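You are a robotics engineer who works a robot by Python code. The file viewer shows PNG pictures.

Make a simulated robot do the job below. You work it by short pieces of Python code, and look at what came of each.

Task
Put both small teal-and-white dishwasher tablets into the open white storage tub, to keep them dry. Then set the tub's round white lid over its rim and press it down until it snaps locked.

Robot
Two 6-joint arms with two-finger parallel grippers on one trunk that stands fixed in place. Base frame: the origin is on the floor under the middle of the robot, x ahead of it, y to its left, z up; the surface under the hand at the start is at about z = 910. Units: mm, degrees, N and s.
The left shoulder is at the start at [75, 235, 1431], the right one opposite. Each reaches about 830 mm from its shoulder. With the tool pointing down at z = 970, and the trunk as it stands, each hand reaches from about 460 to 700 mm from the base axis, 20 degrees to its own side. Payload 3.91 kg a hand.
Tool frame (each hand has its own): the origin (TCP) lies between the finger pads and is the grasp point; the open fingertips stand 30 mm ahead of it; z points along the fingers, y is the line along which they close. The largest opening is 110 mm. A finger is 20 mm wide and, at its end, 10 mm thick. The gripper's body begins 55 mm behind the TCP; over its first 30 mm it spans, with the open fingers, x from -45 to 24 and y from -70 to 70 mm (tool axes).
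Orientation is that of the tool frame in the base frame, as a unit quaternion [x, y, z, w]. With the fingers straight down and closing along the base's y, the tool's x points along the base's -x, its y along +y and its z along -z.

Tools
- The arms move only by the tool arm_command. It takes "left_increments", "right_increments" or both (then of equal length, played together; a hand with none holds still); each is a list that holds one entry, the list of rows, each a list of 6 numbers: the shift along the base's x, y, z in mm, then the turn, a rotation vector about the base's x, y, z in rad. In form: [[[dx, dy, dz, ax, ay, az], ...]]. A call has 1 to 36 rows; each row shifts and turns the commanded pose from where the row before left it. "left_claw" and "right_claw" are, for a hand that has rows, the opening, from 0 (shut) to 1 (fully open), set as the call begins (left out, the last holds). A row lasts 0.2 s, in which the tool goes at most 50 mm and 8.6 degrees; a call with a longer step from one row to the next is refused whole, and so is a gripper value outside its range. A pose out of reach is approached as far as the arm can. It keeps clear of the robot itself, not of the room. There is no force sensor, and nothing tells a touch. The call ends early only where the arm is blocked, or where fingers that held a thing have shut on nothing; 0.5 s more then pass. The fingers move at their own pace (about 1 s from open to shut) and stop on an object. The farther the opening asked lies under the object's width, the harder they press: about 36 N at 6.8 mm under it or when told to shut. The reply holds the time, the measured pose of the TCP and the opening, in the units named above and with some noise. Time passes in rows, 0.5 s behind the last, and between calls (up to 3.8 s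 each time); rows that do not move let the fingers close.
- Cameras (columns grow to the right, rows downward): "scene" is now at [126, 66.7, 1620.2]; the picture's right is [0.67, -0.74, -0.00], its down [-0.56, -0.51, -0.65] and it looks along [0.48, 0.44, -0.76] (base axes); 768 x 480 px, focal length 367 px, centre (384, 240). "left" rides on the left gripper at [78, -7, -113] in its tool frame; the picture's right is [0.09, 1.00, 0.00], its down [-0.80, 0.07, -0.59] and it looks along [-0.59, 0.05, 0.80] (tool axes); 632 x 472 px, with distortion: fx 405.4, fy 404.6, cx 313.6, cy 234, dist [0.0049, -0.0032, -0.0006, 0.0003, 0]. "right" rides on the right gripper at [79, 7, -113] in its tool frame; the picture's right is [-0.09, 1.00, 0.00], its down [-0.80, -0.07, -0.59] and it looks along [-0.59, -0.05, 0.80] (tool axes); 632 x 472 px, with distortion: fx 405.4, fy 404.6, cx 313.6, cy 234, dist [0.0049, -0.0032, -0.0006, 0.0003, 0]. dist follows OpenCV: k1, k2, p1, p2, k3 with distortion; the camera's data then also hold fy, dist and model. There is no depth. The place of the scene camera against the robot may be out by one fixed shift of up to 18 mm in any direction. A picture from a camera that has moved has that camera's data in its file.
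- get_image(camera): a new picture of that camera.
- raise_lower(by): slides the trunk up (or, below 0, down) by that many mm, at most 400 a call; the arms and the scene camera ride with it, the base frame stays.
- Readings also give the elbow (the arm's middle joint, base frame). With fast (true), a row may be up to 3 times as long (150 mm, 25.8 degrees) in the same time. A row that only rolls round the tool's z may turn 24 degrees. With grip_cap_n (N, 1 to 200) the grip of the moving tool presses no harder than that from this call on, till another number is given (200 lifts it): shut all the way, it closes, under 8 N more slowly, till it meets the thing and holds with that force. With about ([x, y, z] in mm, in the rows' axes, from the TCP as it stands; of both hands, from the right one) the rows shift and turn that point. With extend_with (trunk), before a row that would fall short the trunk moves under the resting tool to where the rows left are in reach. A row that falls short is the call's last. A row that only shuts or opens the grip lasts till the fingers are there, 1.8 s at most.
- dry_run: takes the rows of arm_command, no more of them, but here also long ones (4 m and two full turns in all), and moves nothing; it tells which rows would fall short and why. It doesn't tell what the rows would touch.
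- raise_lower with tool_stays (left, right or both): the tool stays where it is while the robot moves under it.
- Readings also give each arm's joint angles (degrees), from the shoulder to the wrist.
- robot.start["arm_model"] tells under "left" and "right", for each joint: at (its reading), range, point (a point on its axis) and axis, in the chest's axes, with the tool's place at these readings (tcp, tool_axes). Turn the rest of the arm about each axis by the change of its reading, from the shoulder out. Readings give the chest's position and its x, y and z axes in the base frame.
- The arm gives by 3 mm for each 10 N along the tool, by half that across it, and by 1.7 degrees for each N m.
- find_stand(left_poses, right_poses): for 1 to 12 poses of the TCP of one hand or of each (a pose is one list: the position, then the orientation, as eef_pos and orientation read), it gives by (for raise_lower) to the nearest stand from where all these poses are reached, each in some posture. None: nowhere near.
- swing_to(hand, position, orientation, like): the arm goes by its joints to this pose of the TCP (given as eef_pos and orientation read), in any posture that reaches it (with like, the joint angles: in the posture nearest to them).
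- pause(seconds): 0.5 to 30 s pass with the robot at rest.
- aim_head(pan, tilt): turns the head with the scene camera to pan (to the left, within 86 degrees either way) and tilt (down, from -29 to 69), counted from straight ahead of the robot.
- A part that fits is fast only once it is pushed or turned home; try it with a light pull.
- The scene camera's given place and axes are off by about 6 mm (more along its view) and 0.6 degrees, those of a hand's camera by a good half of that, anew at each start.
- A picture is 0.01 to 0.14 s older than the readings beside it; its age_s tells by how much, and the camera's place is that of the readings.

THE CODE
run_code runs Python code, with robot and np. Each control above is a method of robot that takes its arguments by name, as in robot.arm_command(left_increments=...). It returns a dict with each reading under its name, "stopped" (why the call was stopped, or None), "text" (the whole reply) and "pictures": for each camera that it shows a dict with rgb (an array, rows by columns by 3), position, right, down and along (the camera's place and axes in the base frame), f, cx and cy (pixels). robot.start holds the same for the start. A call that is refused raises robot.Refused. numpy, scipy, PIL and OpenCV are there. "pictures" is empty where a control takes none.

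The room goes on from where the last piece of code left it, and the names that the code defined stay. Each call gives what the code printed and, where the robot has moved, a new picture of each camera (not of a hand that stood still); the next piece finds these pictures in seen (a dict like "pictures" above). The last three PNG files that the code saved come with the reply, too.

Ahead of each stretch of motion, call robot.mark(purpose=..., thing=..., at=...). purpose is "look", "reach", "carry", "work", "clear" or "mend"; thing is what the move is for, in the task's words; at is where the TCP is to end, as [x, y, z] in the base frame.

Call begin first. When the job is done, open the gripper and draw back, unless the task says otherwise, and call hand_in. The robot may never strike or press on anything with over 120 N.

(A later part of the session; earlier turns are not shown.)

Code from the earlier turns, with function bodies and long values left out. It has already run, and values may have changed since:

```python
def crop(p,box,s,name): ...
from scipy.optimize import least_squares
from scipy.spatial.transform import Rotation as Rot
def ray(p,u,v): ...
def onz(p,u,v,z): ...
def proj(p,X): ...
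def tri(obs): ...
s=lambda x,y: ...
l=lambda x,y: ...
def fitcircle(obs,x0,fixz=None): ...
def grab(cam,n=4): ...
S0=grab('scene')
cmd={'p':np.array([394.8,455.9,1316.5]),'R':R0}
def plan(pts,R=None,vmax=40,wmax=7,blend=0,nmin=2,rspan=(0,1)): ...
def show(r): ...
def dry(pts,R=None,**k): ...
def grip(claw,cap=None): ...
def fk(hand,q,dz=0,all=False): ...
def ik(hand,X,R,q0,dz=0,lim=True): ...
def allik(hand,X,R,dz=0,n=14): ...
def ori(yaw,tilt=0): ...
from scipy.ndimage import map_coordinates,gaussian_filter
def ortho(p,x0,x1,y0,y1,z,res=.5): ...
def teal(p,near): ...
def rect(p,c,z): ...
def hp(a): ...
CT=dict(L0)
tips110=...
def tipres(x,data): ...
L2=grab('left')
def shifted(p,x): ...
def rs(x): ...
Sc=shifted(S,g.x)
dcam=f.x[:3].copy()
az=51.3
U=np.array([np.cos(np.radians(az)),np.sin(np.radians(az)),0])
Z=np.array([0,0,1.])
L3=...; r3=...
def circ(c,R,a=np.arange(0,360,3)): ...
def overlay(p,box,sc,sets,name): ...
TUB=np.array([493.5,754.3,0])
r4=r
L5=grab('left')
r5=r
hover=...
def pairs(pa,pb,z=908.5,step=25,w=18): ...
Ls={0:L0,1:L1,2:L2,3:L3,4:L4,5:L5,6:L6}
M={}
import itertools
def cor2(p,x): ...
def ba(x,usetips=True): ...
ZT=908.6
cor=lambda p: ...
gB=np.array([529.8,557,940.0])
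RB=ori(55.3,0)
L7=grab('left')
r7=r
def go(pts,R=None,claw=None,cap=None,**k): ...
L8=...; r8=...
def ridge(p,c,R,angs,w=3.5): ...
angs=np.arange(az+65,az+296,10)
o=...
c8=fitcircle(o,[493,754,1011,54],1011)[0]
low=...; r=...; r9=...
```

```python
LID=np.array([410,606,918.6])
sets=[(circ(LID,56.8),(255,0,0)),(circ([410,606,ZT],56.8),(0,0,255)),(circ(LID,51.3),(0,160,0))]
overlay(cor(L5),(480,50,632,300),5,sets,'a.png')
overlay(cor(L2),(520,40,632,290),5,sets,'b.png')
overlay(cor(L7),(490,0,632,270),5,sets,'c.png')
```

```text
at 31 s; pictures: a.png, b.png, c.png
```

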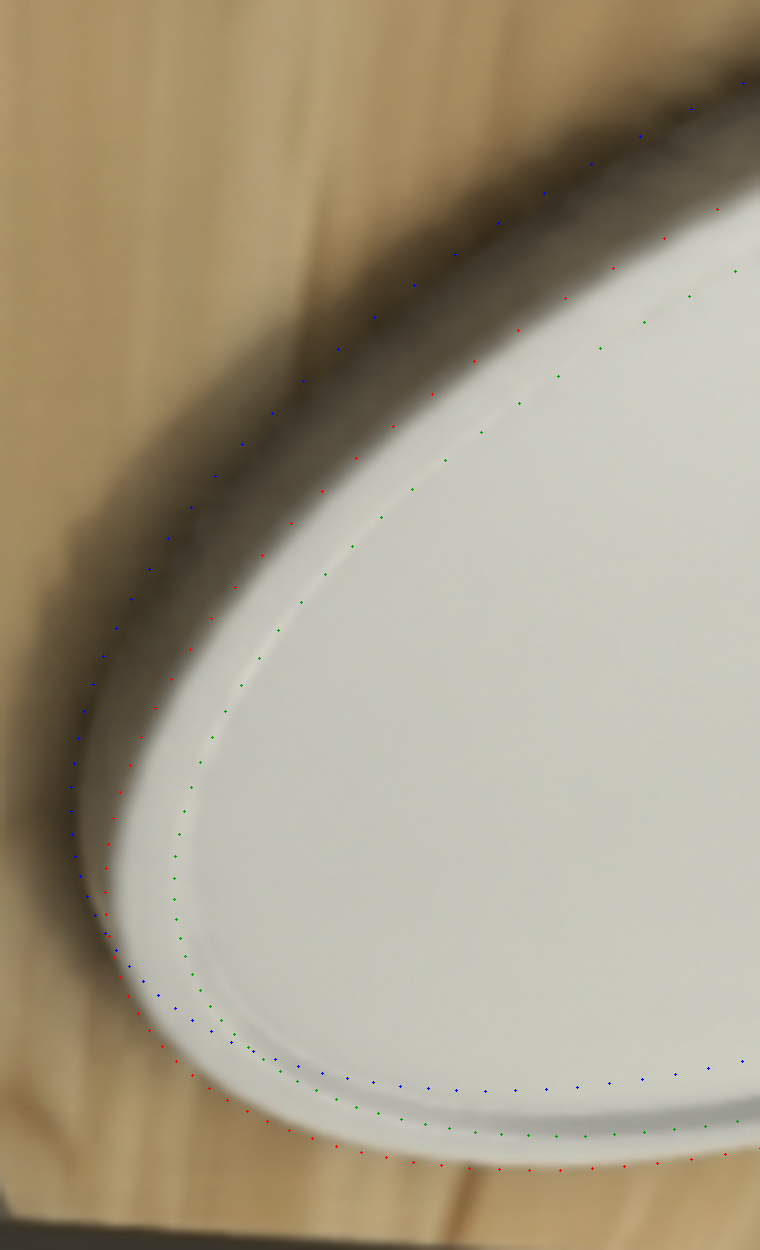

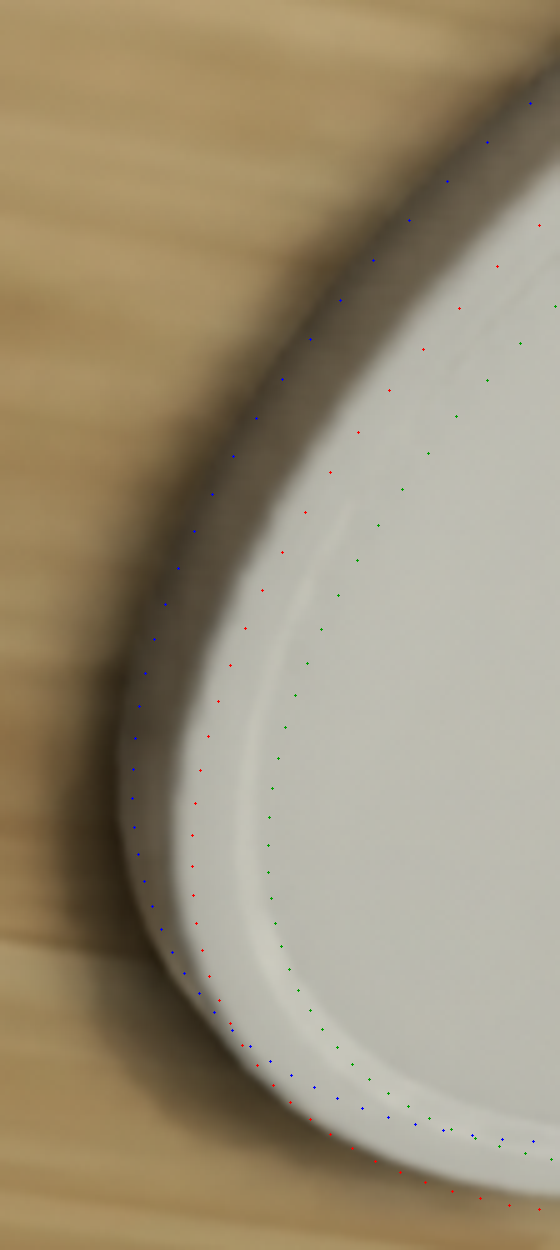

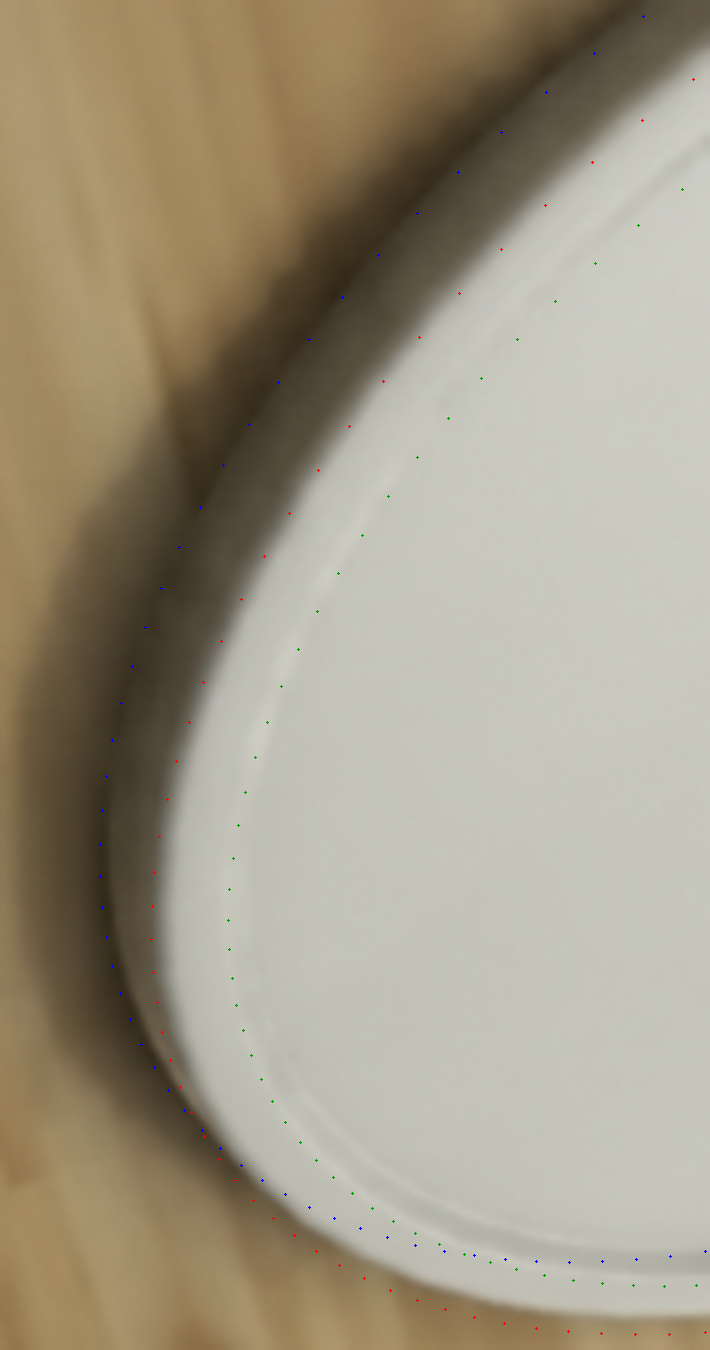

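```python
TUB=np.array([493.8,755.5,0])
for rr in(r3,r4,r5,r7,r8,r9):
    print((np.array(rr['left_eef_pos'])-fk('left',rr['left_joint angles'])[0]).round(1),end=' ')
out=TUB-26*U+1085*Z
robot.mark(purpose='clear',thing='storage tub',at=out.round().tolist())
r=go([out],ori(az,14),rspan=(.25,1),vmax=28);L10=grab('left');r10=r
off=np.array(r8['left_eef_pos'])-fk('left',r8['left_joint angles'])[0]
for t in(3,4,5,6,7,8,10):
    R=ori(az,t);X=TUB-25*U+1008*Z-R.apply([0,0,30])
    q,e=ik('left',X-off,R,[20,45,0,50,35,-70,0]);print(t,q.round(),round(e,1),end=' ');dry([X],R)
```

```text
[ 4.8  4.8 -2.2] [ 3.8  4.4 -2.4] [ 4.6  3.7 -2.3] [ 4.5  3.9 -2.3] [ 4.2  4.5 -0.8] [ 5.8  5.4 -4.2] t 33.1 pos [479.6, 735.2, 1084.0] cmd [ 477.5  735.2 1085. ] rpy [ -0.28 -14.13  51.25] gap 36.1 stop None J [23.8, 60.5, 0.0, 46.9, 49.3, -75.7, 21.1] chest [7.4, 4.5, 1431.5]
3 [ 45.  55.   0.   7.  41. -71.   1.] 7.7 2 left hand would fall short: row 2 (row 2: the arm is stretched; short by 10.0 mm and 2.0 degrees; the last pose is in reach with the trunk moved by -50.0 mm; with extend_with the robot looks for a place from which the rows are in reach)
4 [ 45.  55.   0.   7.  41. -70.   1.] 4.6 2 left hand would fall short: row 2 (row 2: the arm is stretched; short by 7.0 mm and 1.0 degrees; the last pose is in reach with the trunk moved by -50.0 mm; with extend_with the robot looks for a place from which the rows are in reach)
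5 [ 45.  55.   0.   7.  41. -69.   1.] 1.6 2 left hand would fall short: row 2 (row 2: the arm is stretched; short by 4.0 mm and 1.0 degrees; the last pose is in reach with the trunk moved by -50.0 mm; with extend_with the robot looks for a place from which the rows are in reach)
6 [ 40.  55.   0.  15.  43. -71.   5.] 0.0 2 every row is in reach
7 [ 36.  55.   0.  21.  44. -72.   8.] 0.0 2 every row is in reach
8 [ 34.  56.   0.  26.  45. -73.  10.] 0.0 2 every row is in reach
10 [ 30.  56.   0.  32.  46. -72.  13.] 0.0 2 every row is in reach
at 33 s; pictures: scene, left
```

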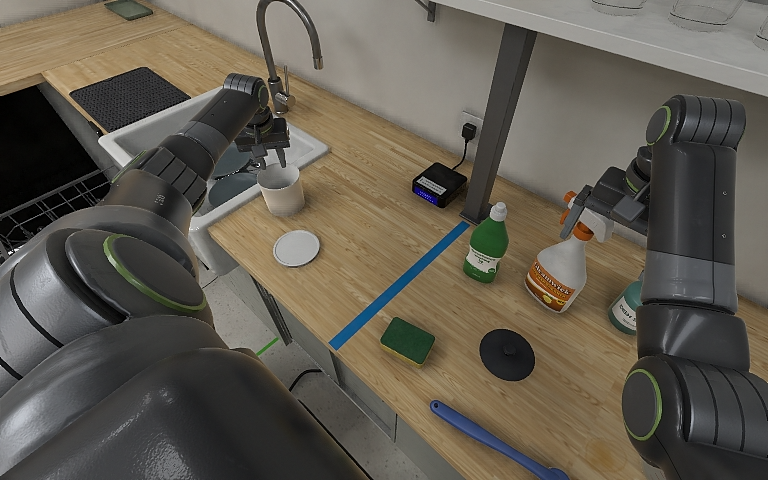

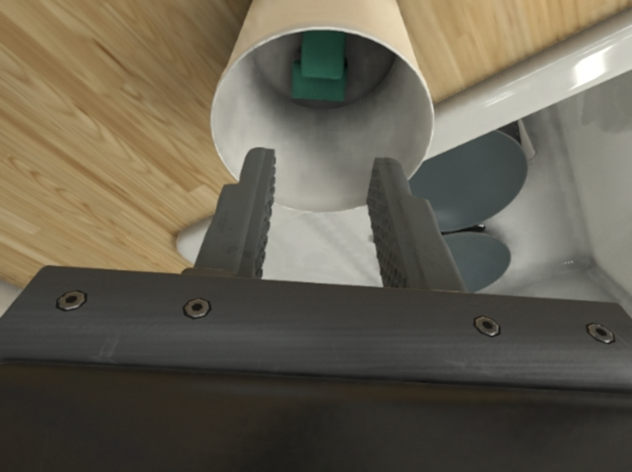

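```python
TL=7.5;RL=ori(az,TL);LID=np.array([409.7,605.3,0])
tcp=lambda tip,R:tip-R.apply([0,0,30])
pre=tcp(LID-36*U+932*Z,RL)
robot.mark(purpose='reach',thing='round white lid',at=tcp(LID-26*U+910.5*Z,RL).round().tolist())
r=go([pre+np.array([0,0,105]),pre],RL,claw=1,blend=70,vmax=36);L11=grab('left');r11=r
sets=[(circ([*LID[:2],917.6],56.8),(255,0,0)),(circ([*LID[:2],ZT],56.8),(0,0,255))]
overlay(cor(L11),(140,30,510,290),4,sets,'a.png')
```

```text
t 36.2 pos [384.5, 575.5, 961.4] cmd [384.7 574.1 961.7] rpy [ 0.28 -7.64 51.31] gap 109.7 stop None J [-3.3, 50.0, 0.0, 82.3, 44.8, -76.4, 45.6] chest [4.8, 5.1, 1430.8]
at 36 s; pictures: scene, left, a.png
```

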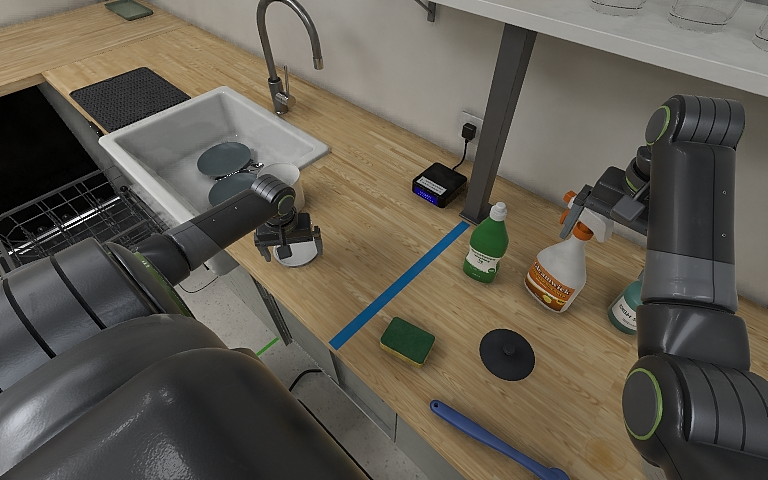

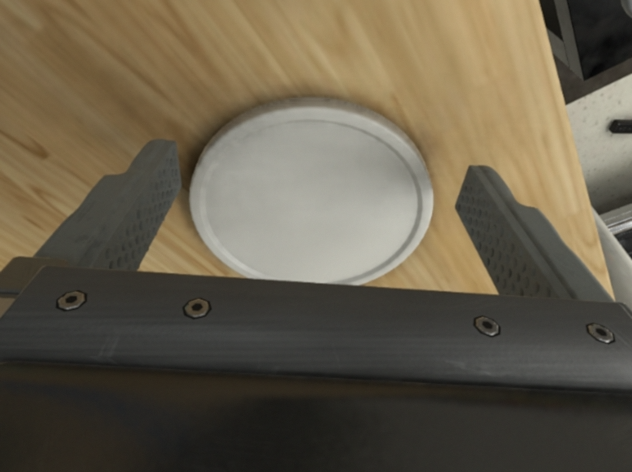

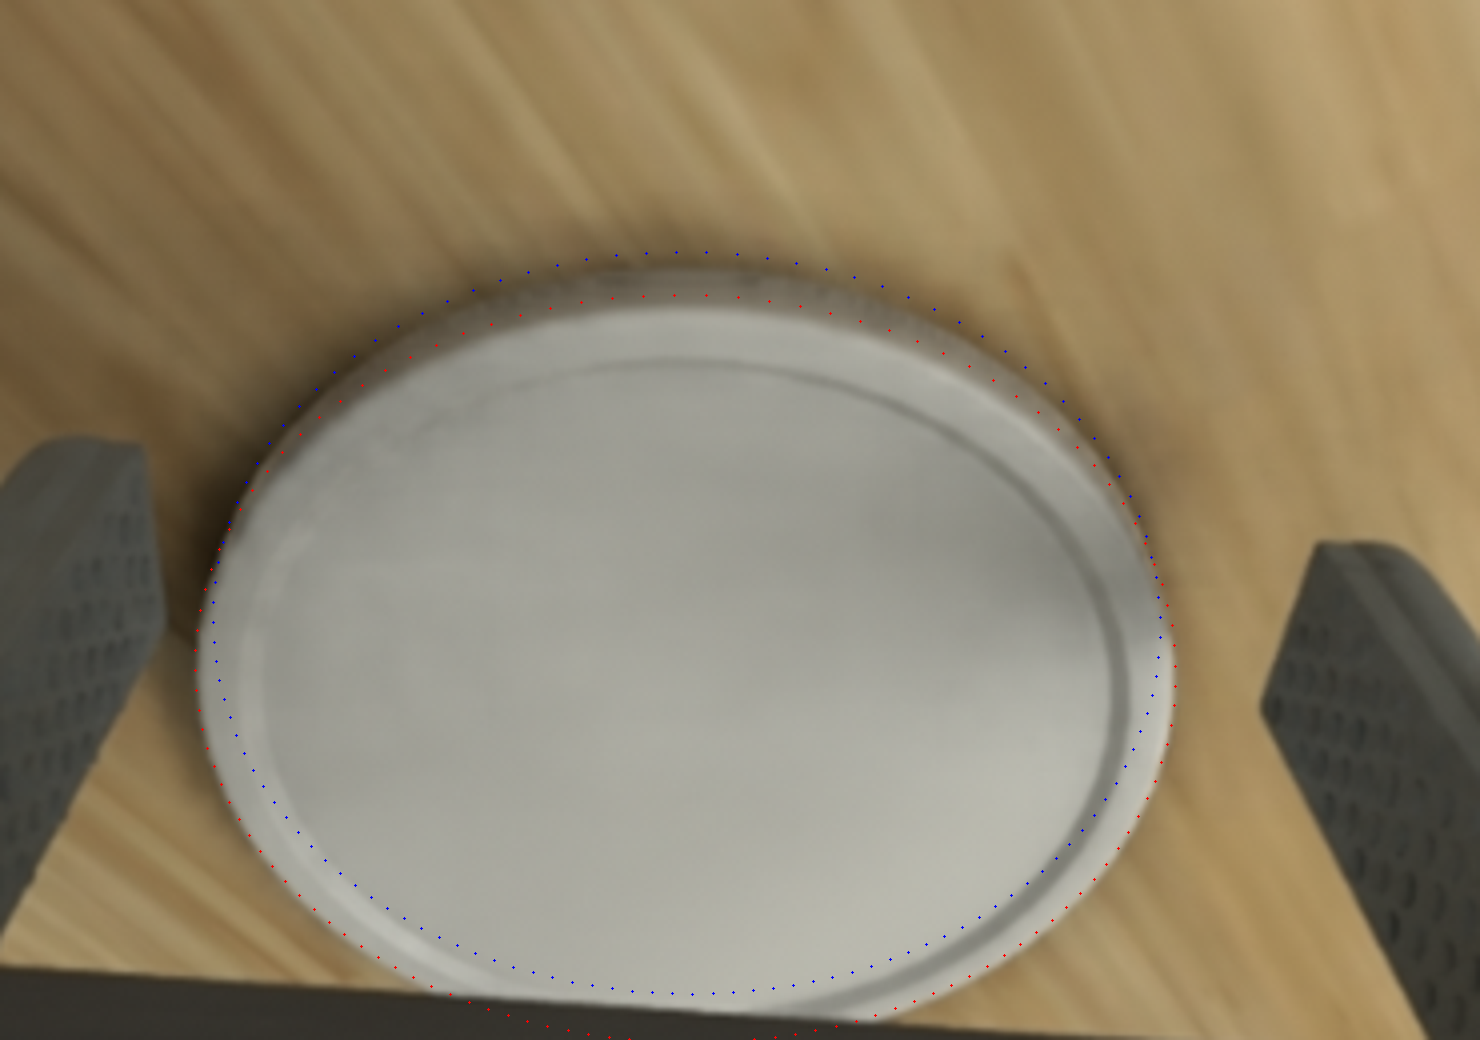

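```python
Ls.update({7:L7,8:L8,10:L10,11:L11})
for a,b in itertools.combinations(Ls,2):
    if b>=7:
        m=pairs(cor(Ls[a]),cor(Ls[b]))
        if m:M[a,b]=m
print({k:len(v) for k,v in M.items()})
for ut in(False,True):
    B=least_squares(ba,[*dcam,0,0,0,909,9.6,.5,30],loss='soft_l1',args=(ut,));print(B.x.round(2).tolist(),np.median(np.abs(B.fun)))
def edge(p,c,R,angs,w=2.5,vmaxf=lambda u:262+(u-40)*.065):
    out=[];g=np.asarray(p['rgb'],float)[...,2]
    for a in angs:
        rr=np.arange(R-w,R+w,.1);X=np.c_[c[0]+rr*np.cos(np.radians(a)),c[1]+rr*np.sin(np.radians(a)),np.full(len(rr),c[2])]
        uv=proj(p,X)
        if uv.min()<1 or uv[:,0].max()>630 or (uv[:,1]>vmaxf(uv[:,0])).any():continue
        v=map_coordinates(g,[uv[:,1],uv[:,0]],order=3);d=-gaussian_filter(v,3,order=1,mode='nearest');i=d.argmax()
        out.append((p,*uv[i]))
    return out
allo=[]
for k in(0,1,2,5,6,7,11):
    o=edge(cor(Ls[k]),[410,605.8,917.6],56.5,np.arange(0,360,8));allo+=o;print(k,len(o),fitcircle(o,[410,605,917.6,56],917.6)[0])
x,e=fitcircle(allo,[410,605,917.6,56]);print(x,e.std())
for k in(0,1,2,5,7):
    if (k,11) in M: print(k,np.median([tri([(cor(Ls[k]),*a),(cor(L11),*b)])[0][2] for a,b in M[k,11]]))
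c=cor(CT)
for uv,y in zip(tips110,[-55.5,-55.5,55.5,55.5]):
    o,d=ray(c,*uv);print((o+d*(y-o[1])/d[1]).round(1))
```

```text
{(0, 1): 54, (0, 2): 7, (0, 3): 1, (0, 5): 6, (0, 6): 56, (1, 2): 4, (1, 5): 2, (1, 6): 1, (3, 4): 11, (3, 6): 7, (4, 6): 3, (0, 7): 6, (0, 8): 2, (0, 10): 3, (0, 11): 7, (1, 7): 3, (1, 11): 6, (2, 11): 2, (3, 8): 38, (3, 10): 19, (4, 8): 11, (4, 10): 17, (5, 7): 5, (6, 8): 8, (6, 10): 13, (8, 10): 20}
[-4.2, -2.41, -4.12, 0.08, 0.04, -0.12, 915.49, 8.8, 1.78, 29.97] 0.48802696585039484
[-3.69, -2.73, -3.69, 0.07, 0.0, -0.07, 914.93, 9.46, 0.07, 23.01] 0.5381107444836744
0 35 [409.9 606.5 917.6  57.1]
1 24 [ 409.5  606.5 -256.8   57.2]
2 14 [409.6 604.3 917.7  56.4]
5 20 [ 409.1  606.9 -256.8   56.7]
6 17 [410.6 605.7 919.9  57.1]
7 18 [408.9 605.4 917.7  56.7]
11 35 [410.2 606.3 917.7  56.8]
[409.8 605.9 918.1  56.8] 0.6430372714822503
0 915.3
1 916.1500000000001
2 911.6
[  9.4 -55.5  30.5]
[ -9.6 -55.5  30.5]
[ 9.7 55.5 29.4]
[-9.3 55.5 29. ]
at 36 s; pictures: none, as the robot has not moved
```

```python
LID=np.array([410.2,606.3,0]);bias=np.array([.4,.8,-.2])
g1=tcp(LID-35*U+910.6*Z,RL)-bias;g2=tcp(LID-24*U+910.0*Z,RL)-bias
r=go([g1,g2],RL,blend=8,vmax=7);L12=grab('left');r12=r
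o=edge(cor(L12),[410.2,606.3,918],56.8,np.r_[az+np.arange(50,85,5),az-np.arange(50,85,5),az+np.arange(135,226,8)]);print(fitcircle(o,[410,605,918,56],918))
sets=[(circ([*LID[:2],918],56.8),(255,0,0)),(circ([*LID[:2],ZT],56.8),(0,0,255))]
overlay(cor(L12),(130,50,510,300),4,sets,'a.png')
```

```text
t 37.8 pos [391.5, 584.3, 940.7] cmd [392.3 583.7 939.9] rpy [ 0.18 -7.59 51.17] gap 109.7 stop None J [-0.6, 47.7, 0.0, 75.8, 43.4, -74.1, 41.6] chest [4.6, 5.0, 1430.8]
(array([410.7, 606.8, 916.9,  56.5]), array([-0.2, -0.4, -0.3, -0.4, -0.6,  0.3,  0.4,  0.3,  0.3,  0.3,  0.3,
        0.9,  1.7,  2.2, -0.8, -0.7, -0.8, -0.7, -0.4, -0.6, -0.4, -0.5]))
at 38 s; pictures: scene, left, a.png
```

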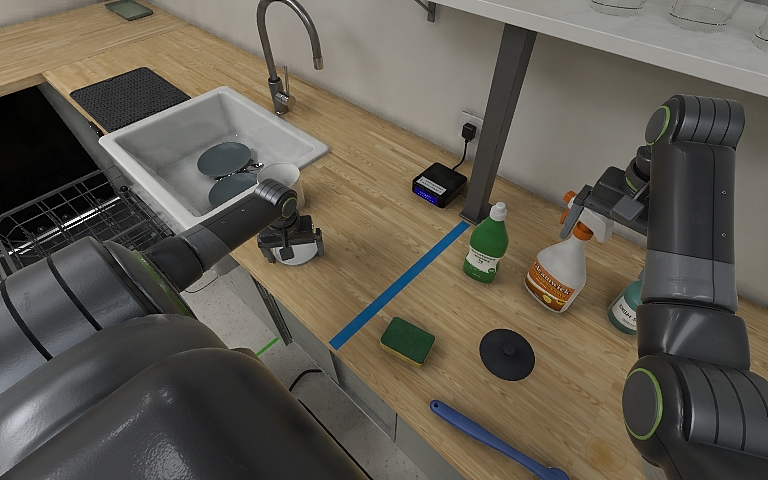

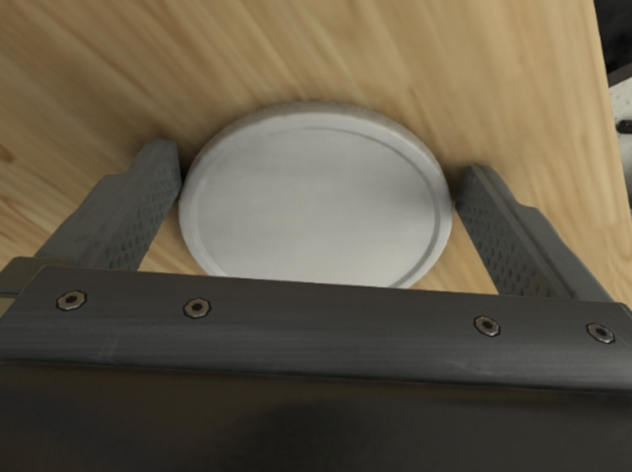

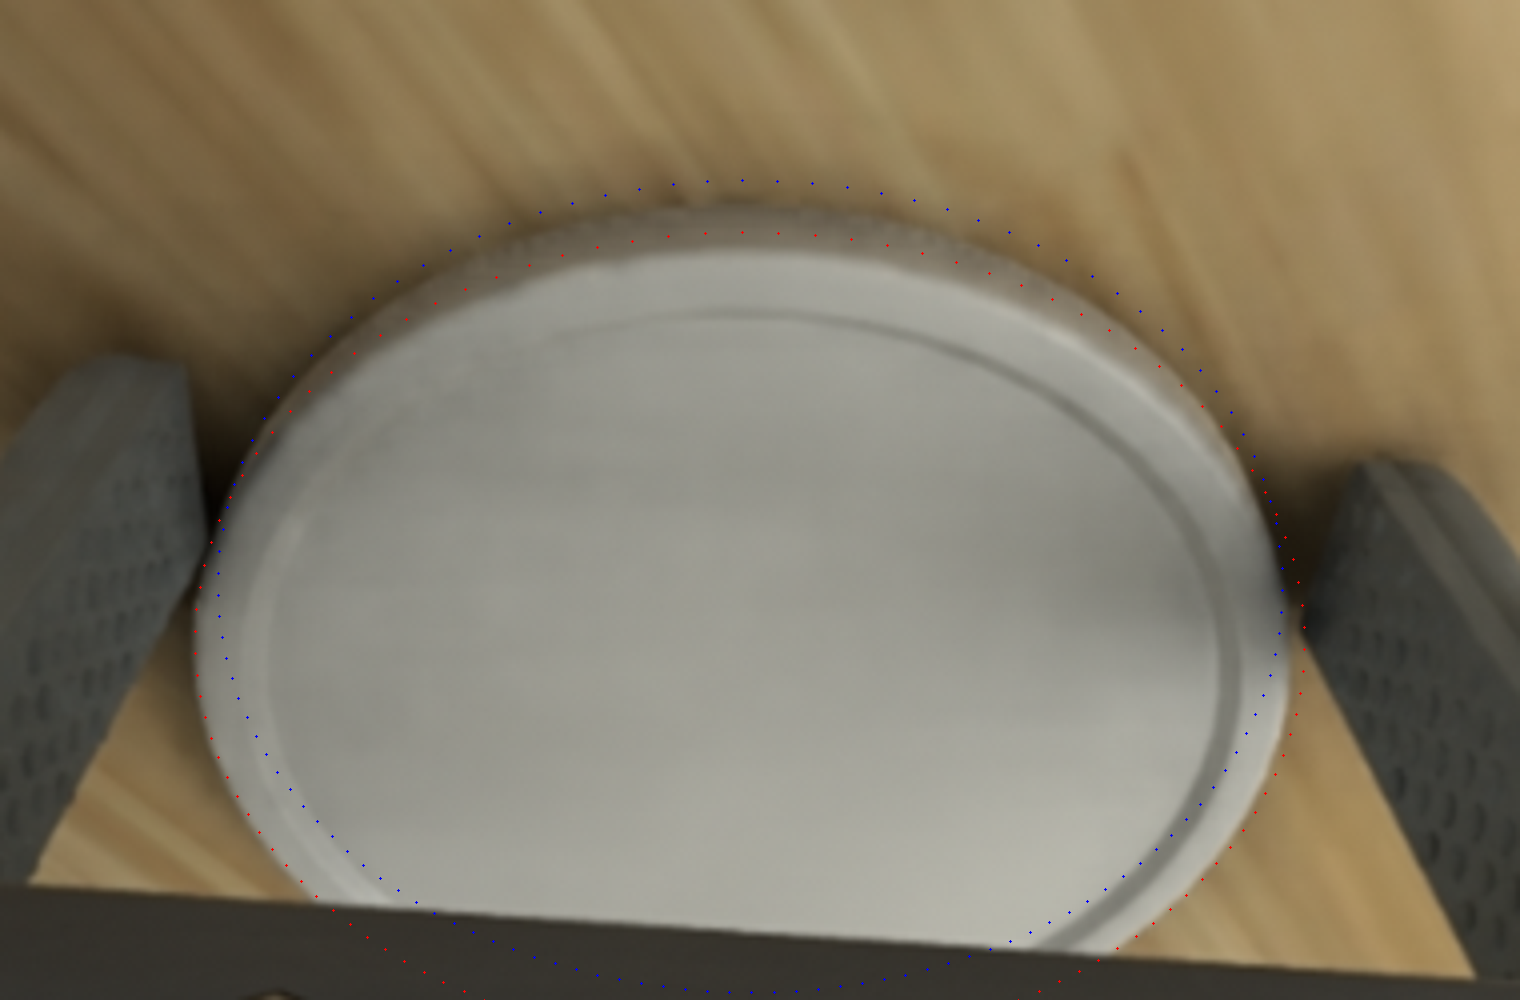

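```python
d=.6*U-.8*Z
r=robot.arm_command(left_increments=[[[*d,0,0,0],[0]*6,[0]*6]],left_claw=0,grip_cap_n=12);cmd['p']=cmd['p']+d;show(r)
L13=grab('left');r13=r
overlay(cor(L13),(130,50,510,300),4,sets,'a.png')
```

```text
t 38.9 pos [392.9, 583.4, 942.6] cmd [392.7 584.2 939.1] rpy [ 3.000e-02 -7.640e+00  5.107e+01] gap 96.3 stop None J [-0.4, 47.7, 0.0, 75.5, 43.5, -73.9, 41.3] chest [5.0, 3.4, 1431.8]
at 40 s; pictures: scene, left, a.png
```

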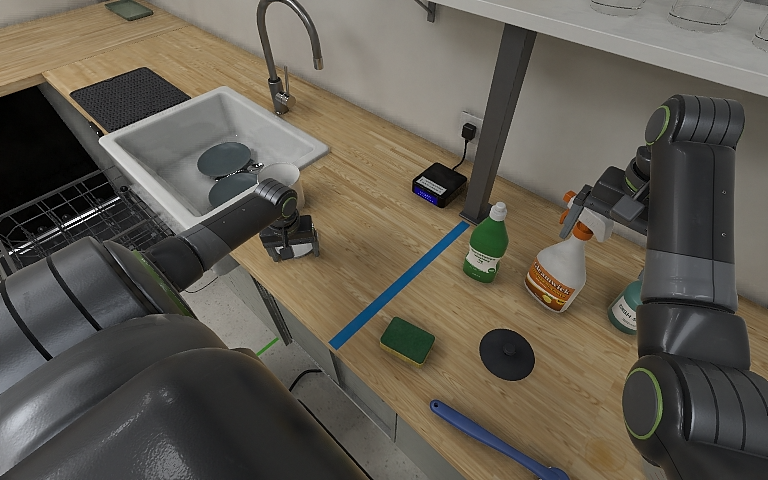

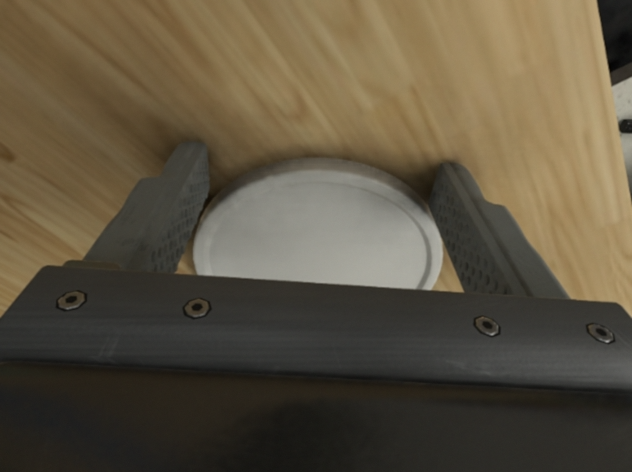

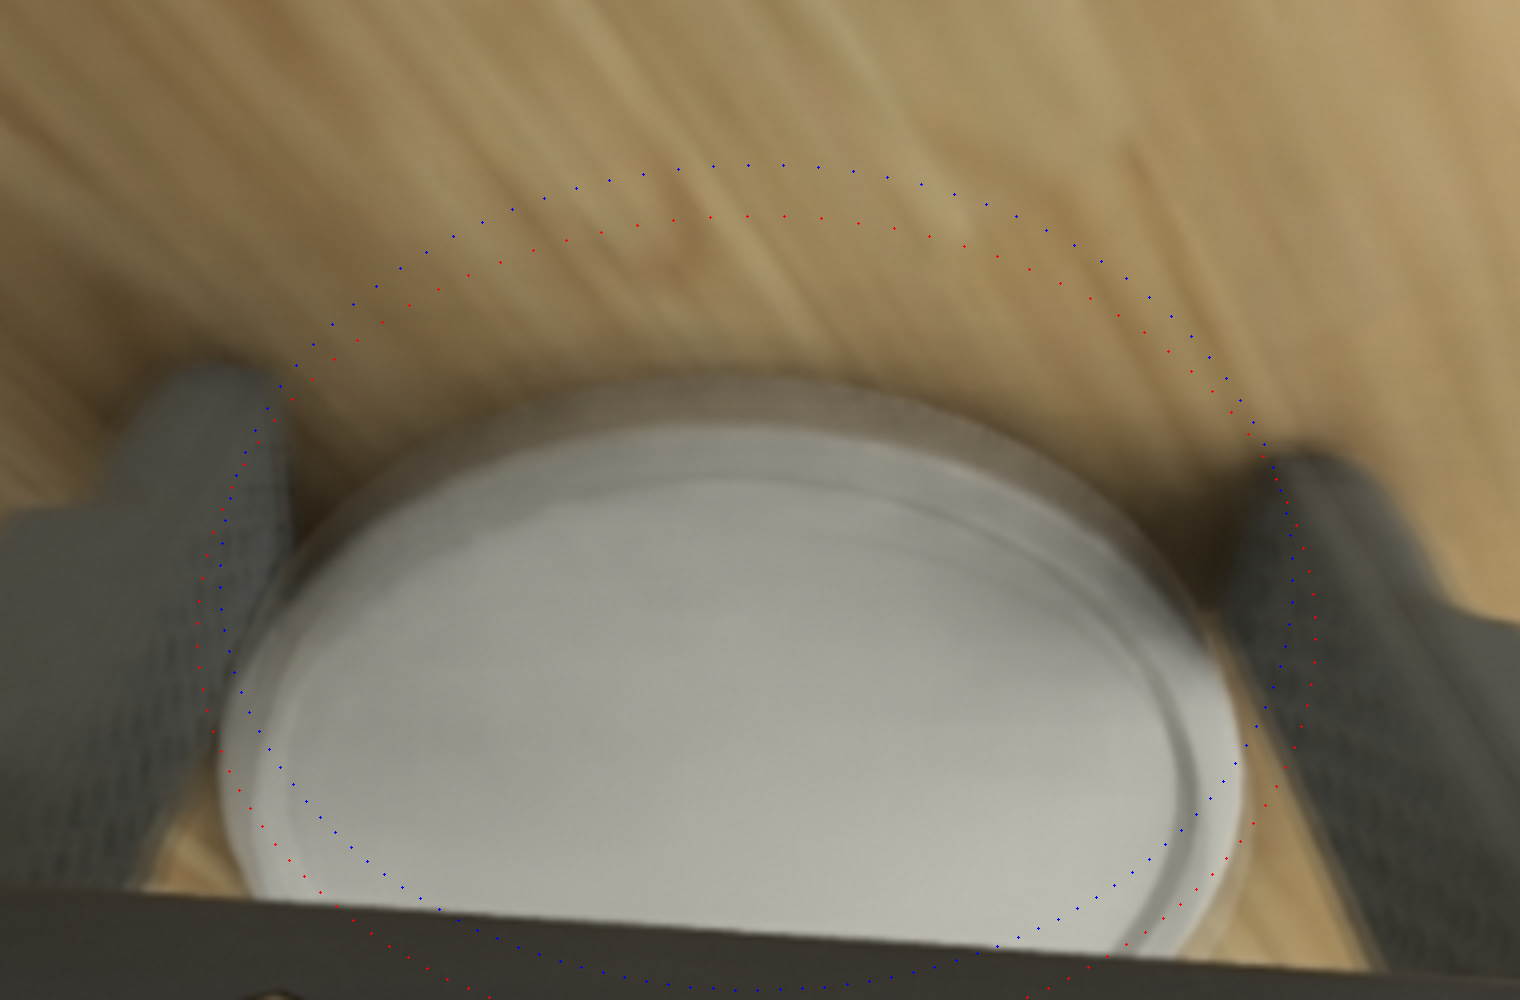

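```python
L14=grab('left',1);print(L14['position'],L12['position'])
L15=grab('left',3);print(L15['position'])
S15=grab('scene',3)
crop(L14,(130,100,510,300),4,'a.png');crop(L15,(130,100,510,300),4,'b.png');crop(S15,(250,190,340,280),10,'c.png')
```

```text
[ 340.6  508.  1043.2] [ 340.2  507.  1042.4]
[ 340.4         508.36666667 1043.26666667]
at 43 s; pictures: a.png, b.png, c.png
```

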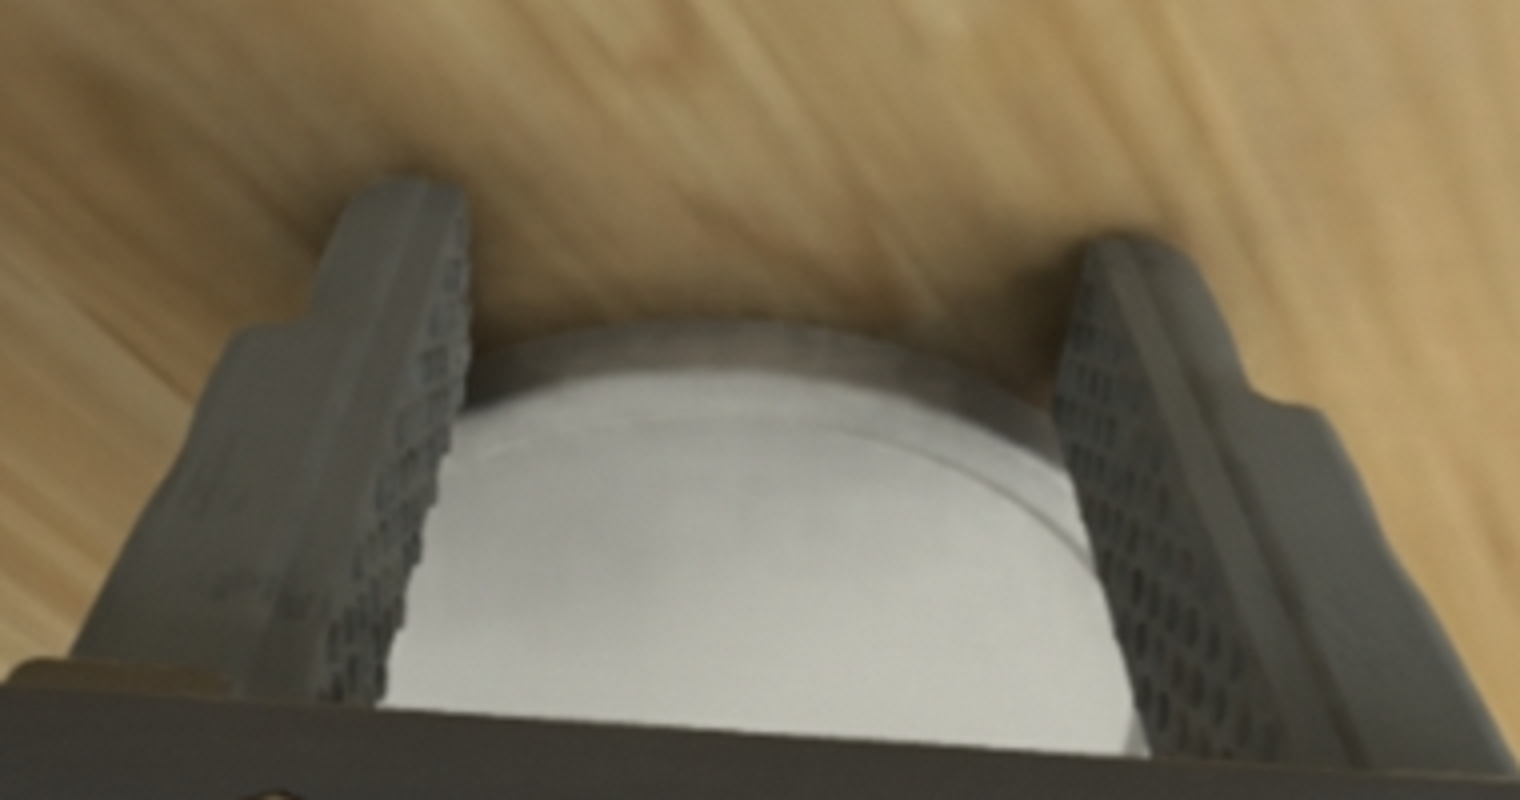

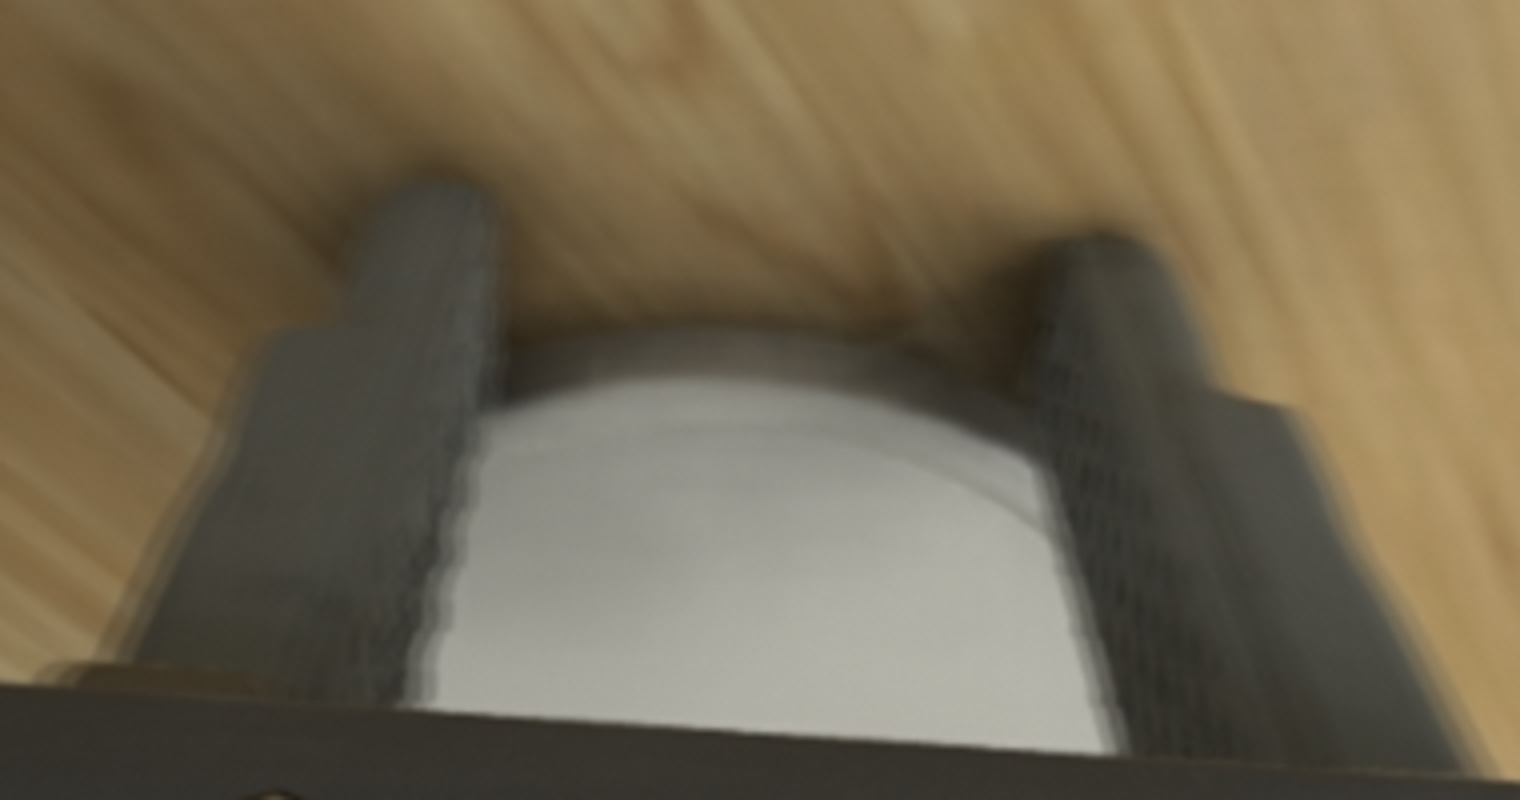

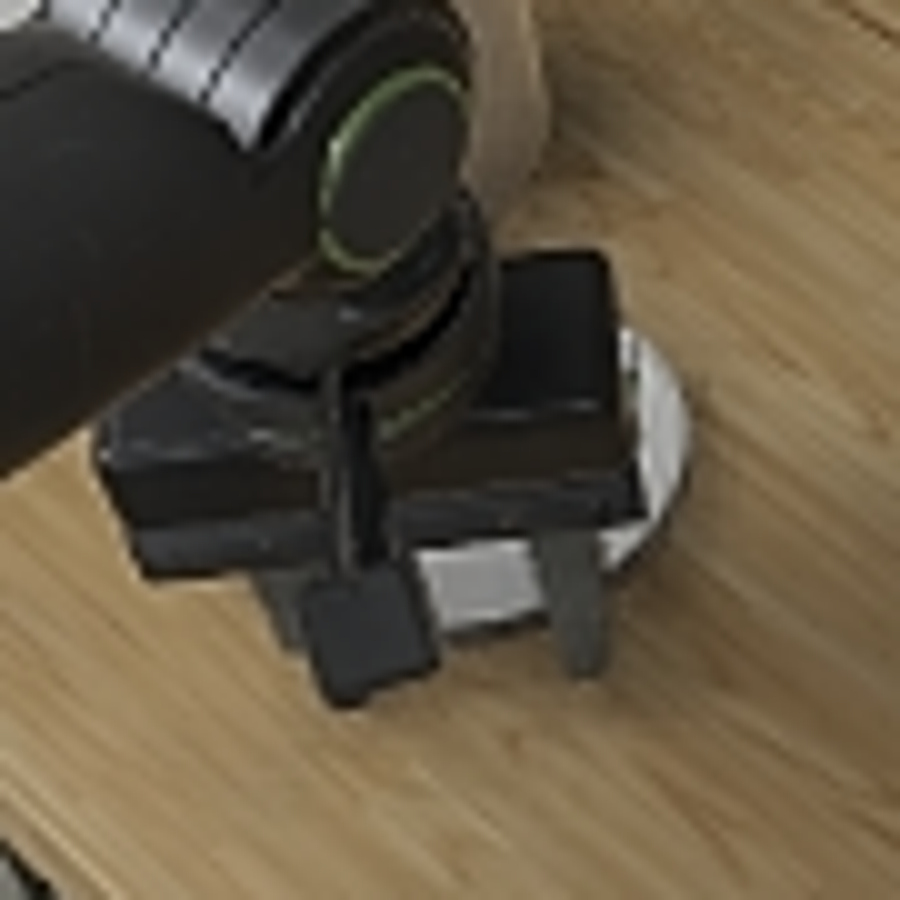

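```python
L16=grab('left',3);print(L16['position'])
def relpose(pa,pb,mask):
    ga=np.asarray(pa['rgb'],np.float32).mean(2);gb=np.asarray(pb['rgb'],np.float32).mean(2)
    n=lambda g:(gaussian_filter(g,1.2)/gaussian_filter(g,8)-1)
    ga,gb=n(ga),n(gb);ca=cor(pa)
    vs,us=np.nonzero(mask);vs,us=vs[::7],us[::7]
    X=np.array([onz(ca,float(u),float(v),ZT) for u,v in zip(us,vs)])
    def res(x):
        q=dict(ca);q['position']=ca['position']+x[:3];R=Rot.from_rotvec(np.radians(x[3:]))
        for k in('right','down','along'):q[k]=R.apply(ca[k])
        uv=proj(q,X);return 100*(map_coordinates(gb,[uv[:,1],uv[:,0]],order=1,mode='nearest')-ga[vs,us])
    f=least_squares(res,np.r_[pb['position']-pa['position'],.01,.01,.01],loss='soft_l1',diff_step=None,x_scale=[1,1,1,.2,.2,.2]);return f.x.round(2),f.fun.std()
mask=np.zeros((472,632),bool);mask[15:85,15:570]=1;mask[85:170,15:80]=1;mask[85:180,540:585]=1
print(relpose(L12,r13['pictures']['left'],mask) if r13['pictures'] else None)
for p in(L13,L14,L16):print((p['position']-L12['position']).round(2),relpose(L12,p,mask))
c14=cor(L14);px=lambda x,y:(130+(x+.5)/4-.5,100+(y+.5)/4-.5)
bot=np.array([onz(c14,*px(*q),ZT) for q in[(500,357),(600,328),(720,316),(850,328),(950,358),(1030,398)]])
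top=np.array([onz(c14,*px(*q),917.5) for q in[(480,410),(600,378),(720,369),(850,383),(950,412),(1050,465)]])
for W in(bot,top):
    f=least_squares(lambda x:np.linalg.norm(W[:,:2]-x,axis=1)-56.5,[430,630]);print(f.x.round(1),f.fun.round(1))
print([onz(c14,*px(*q),912.5).round(1) for q in[(472,365),(1050,398)]])
crop(L16,(130,100,510,300),4,'a.png')
```

```text
[ 340.33333333  508.63333333 1043.13333333]
None
[1.25 1.73 0.25] (array([ 0.81,  0.55,  0.19, -0.13,  0.08, -0.08]), np.float32(0.5169452))
[0.4 1.  0.8] (array([ 0.14,  0.25, -0.36,  0.15, -0.15,  0.14]), np.float32(0.52086455))
[0.13 1.63 0.73] (array([ 0.6 ,  0.18, -0.16,  0.03, -0.05,  0.05]), np.float32(0.49329907))
[432.6 636.1] [-0.2  0.   0.2  0.2 -0.  -0.2]
[433.4 635.3] [-0.2  0.   0.2  0.2  0.1 -0.3]
[array([424.3, 577.7, 912.5]), array([377.5, 613.4, 912.5])]
at 45 s; pictures: a.png
```

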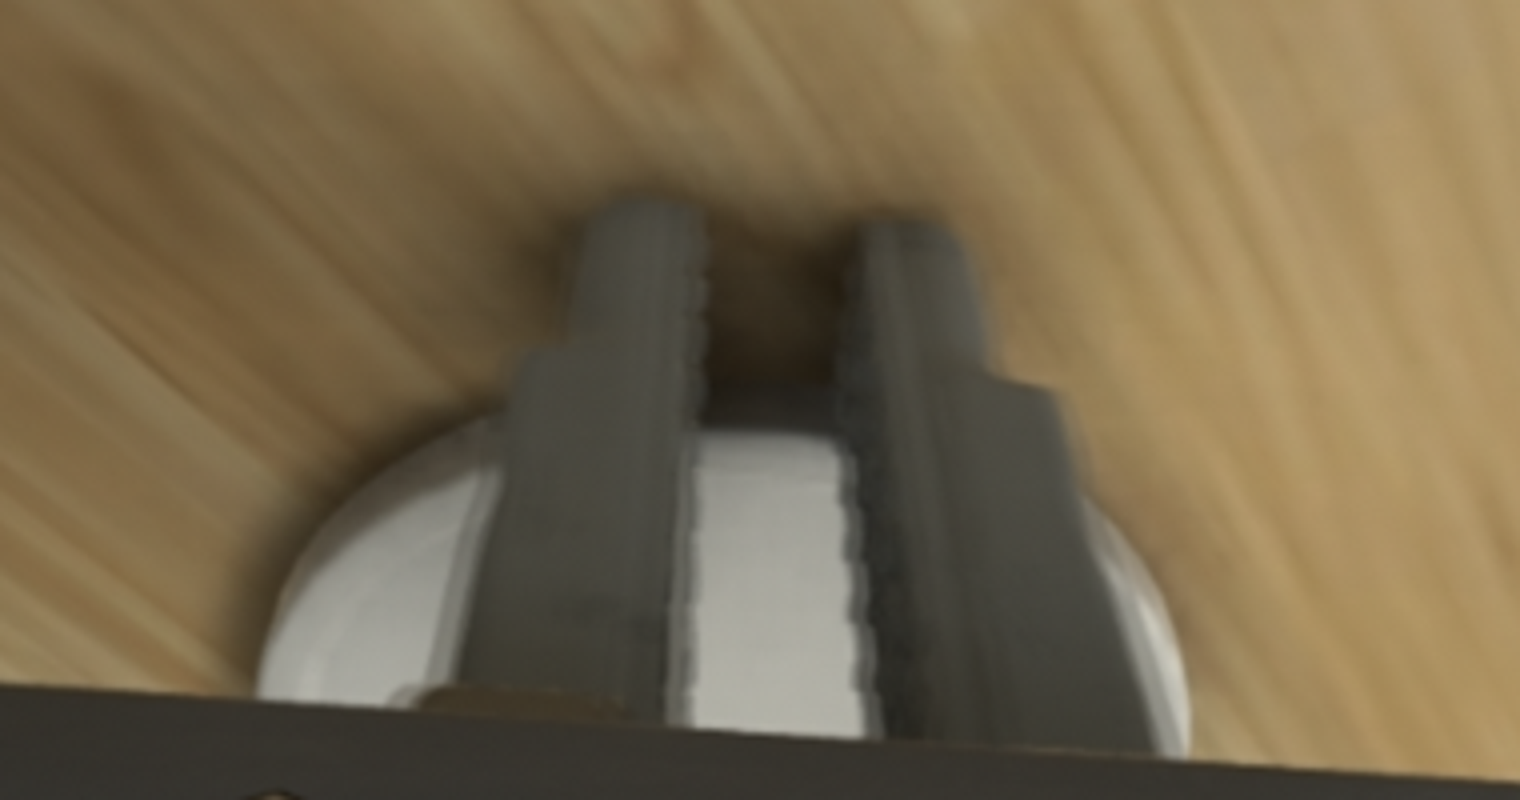

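```python
L17=grab('left',3)
for p,pts in[(L11,[(540,2),(565,105),(590,207),(609,290)]),(L12,[(594,2),(606,90),(620,165),(630,230)])]:
    print([onz(cor(p),u,v,ZT).round(1).tolist() for u,v in pts])
print([onz(Sc,u,v,910).round(1).tolist() for u,v in[(208,229),(270,290),(333,350),(440,452)]])
o=edge(cor(L17),[436,640,917.8],56.3,np.r_[az+180+np.arange(35,62,4),az+180-np.arange(35,62,4)],w=4)
W=np.array([onz(*q,917.8) for q in o]);f=least_squares(lambda x:np.linalg.norm(W[:,:2]-x,axis=1)-56.2,[430,630],loss='soft_l1');print(f.x.round(1),f.fun.round(1))
overlay(cor(L17),(130,100,510,300),4,[(circ([*f.x,917.8],56.2),(255,0,0))],'a.png')
def hor(phi,side=1):
    a=np.array([np.cos(np.radians(phi)),np.sin(np.radians(phi)),0]);b=np.cross(Z,a);x=-side*b
    return Rot.from_matrix(np.c_[x,np.cross(a,x),a]),a,b
qn=r13['left_joint angles']
for side in(1,-1):
    for nm,c,phi,back in[('pre',[342,523,914],38,60),('pick',[342,523,914],38,0),('tub',[494,755.5,1027],38,0),('tub',[494,755.5,1027],50,0)]:
        R,a,b=hor(phi,side);X=np.array(c)+47*b-(30+back)*a
        q,e=ik('left',X-off,R,[-30,30,0,70,20,0,40-90*side]);print(side,nm,X.round(),q.round(),round(e,1),fk('left',q,all=True)[2][3].round())
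crop(S0,(190,220,420,440),4,'b.png')
```

```text
[[296.4, 574.4, 908.6], [296.6, 618.4, 908.6], [296.9, 682.0, 908.6], [298.0, 759.7, 908.6]]
[[296.4, 580.0, 908.6], [297.3, 611.2, 908.6], [297.0, 647.3, 908.6], [297.6, 688.4, 908.6]]
[[295.6, 831.3, 910.0], [290.1, 558.9, 910.0], [288.7, 348.4, 910.0], [286.8, 81.4, 910.0]]
[434.6 640.3] [-0.9 -0.3 -0.6 -0.1  0.1  0.3  2.6 -1.9  1.8  1.1  0.7  0.2 -0.5 -0.9]
1 pre [242. 505. 914.] [-31.  17.   0.  73.  53.  50.  70.] 0.0 [ -92.  323. 1135.]
1 pick [289. 542. 914.] [-24.  21.   0.  68.  57.  47.  69.] 0.0 [ -52.  352. 1126.]
1 tub [ 441.  774. 1027.] [ 2. 46.  0. 40. 53. 31. 93.] 0.0 [ 112.  485. 1187.]
1 tub [ 439.  763. 1027.] [ 1. 43.  0. 49. 88. 34. 57.] 0.0 [ 104.  473. 1175.]
-1 pre [242. 505. 914.] [-35.  17.   0. 107. 118.  37. 172.] 147.1 [-116.  322. 1150.]
-1 pick [289. 542. 914.] [-29.  23.   0. 101. 123.  38. 172.] 142.4 [ -78.  360. 1141.]
-1 tub [ 441.  774. 1027.] [ -1.  54.   0.  58. 158.  11. 172.] 114.6 [  95.  518. 1226.]
-1 tub [ 439.  763. 1027.] [ -1.  50.   0.  68. 151.  34. 172.] 112.5 [  94.  502. 1205.]
at 45 s; pictures: a.png, b.png
```

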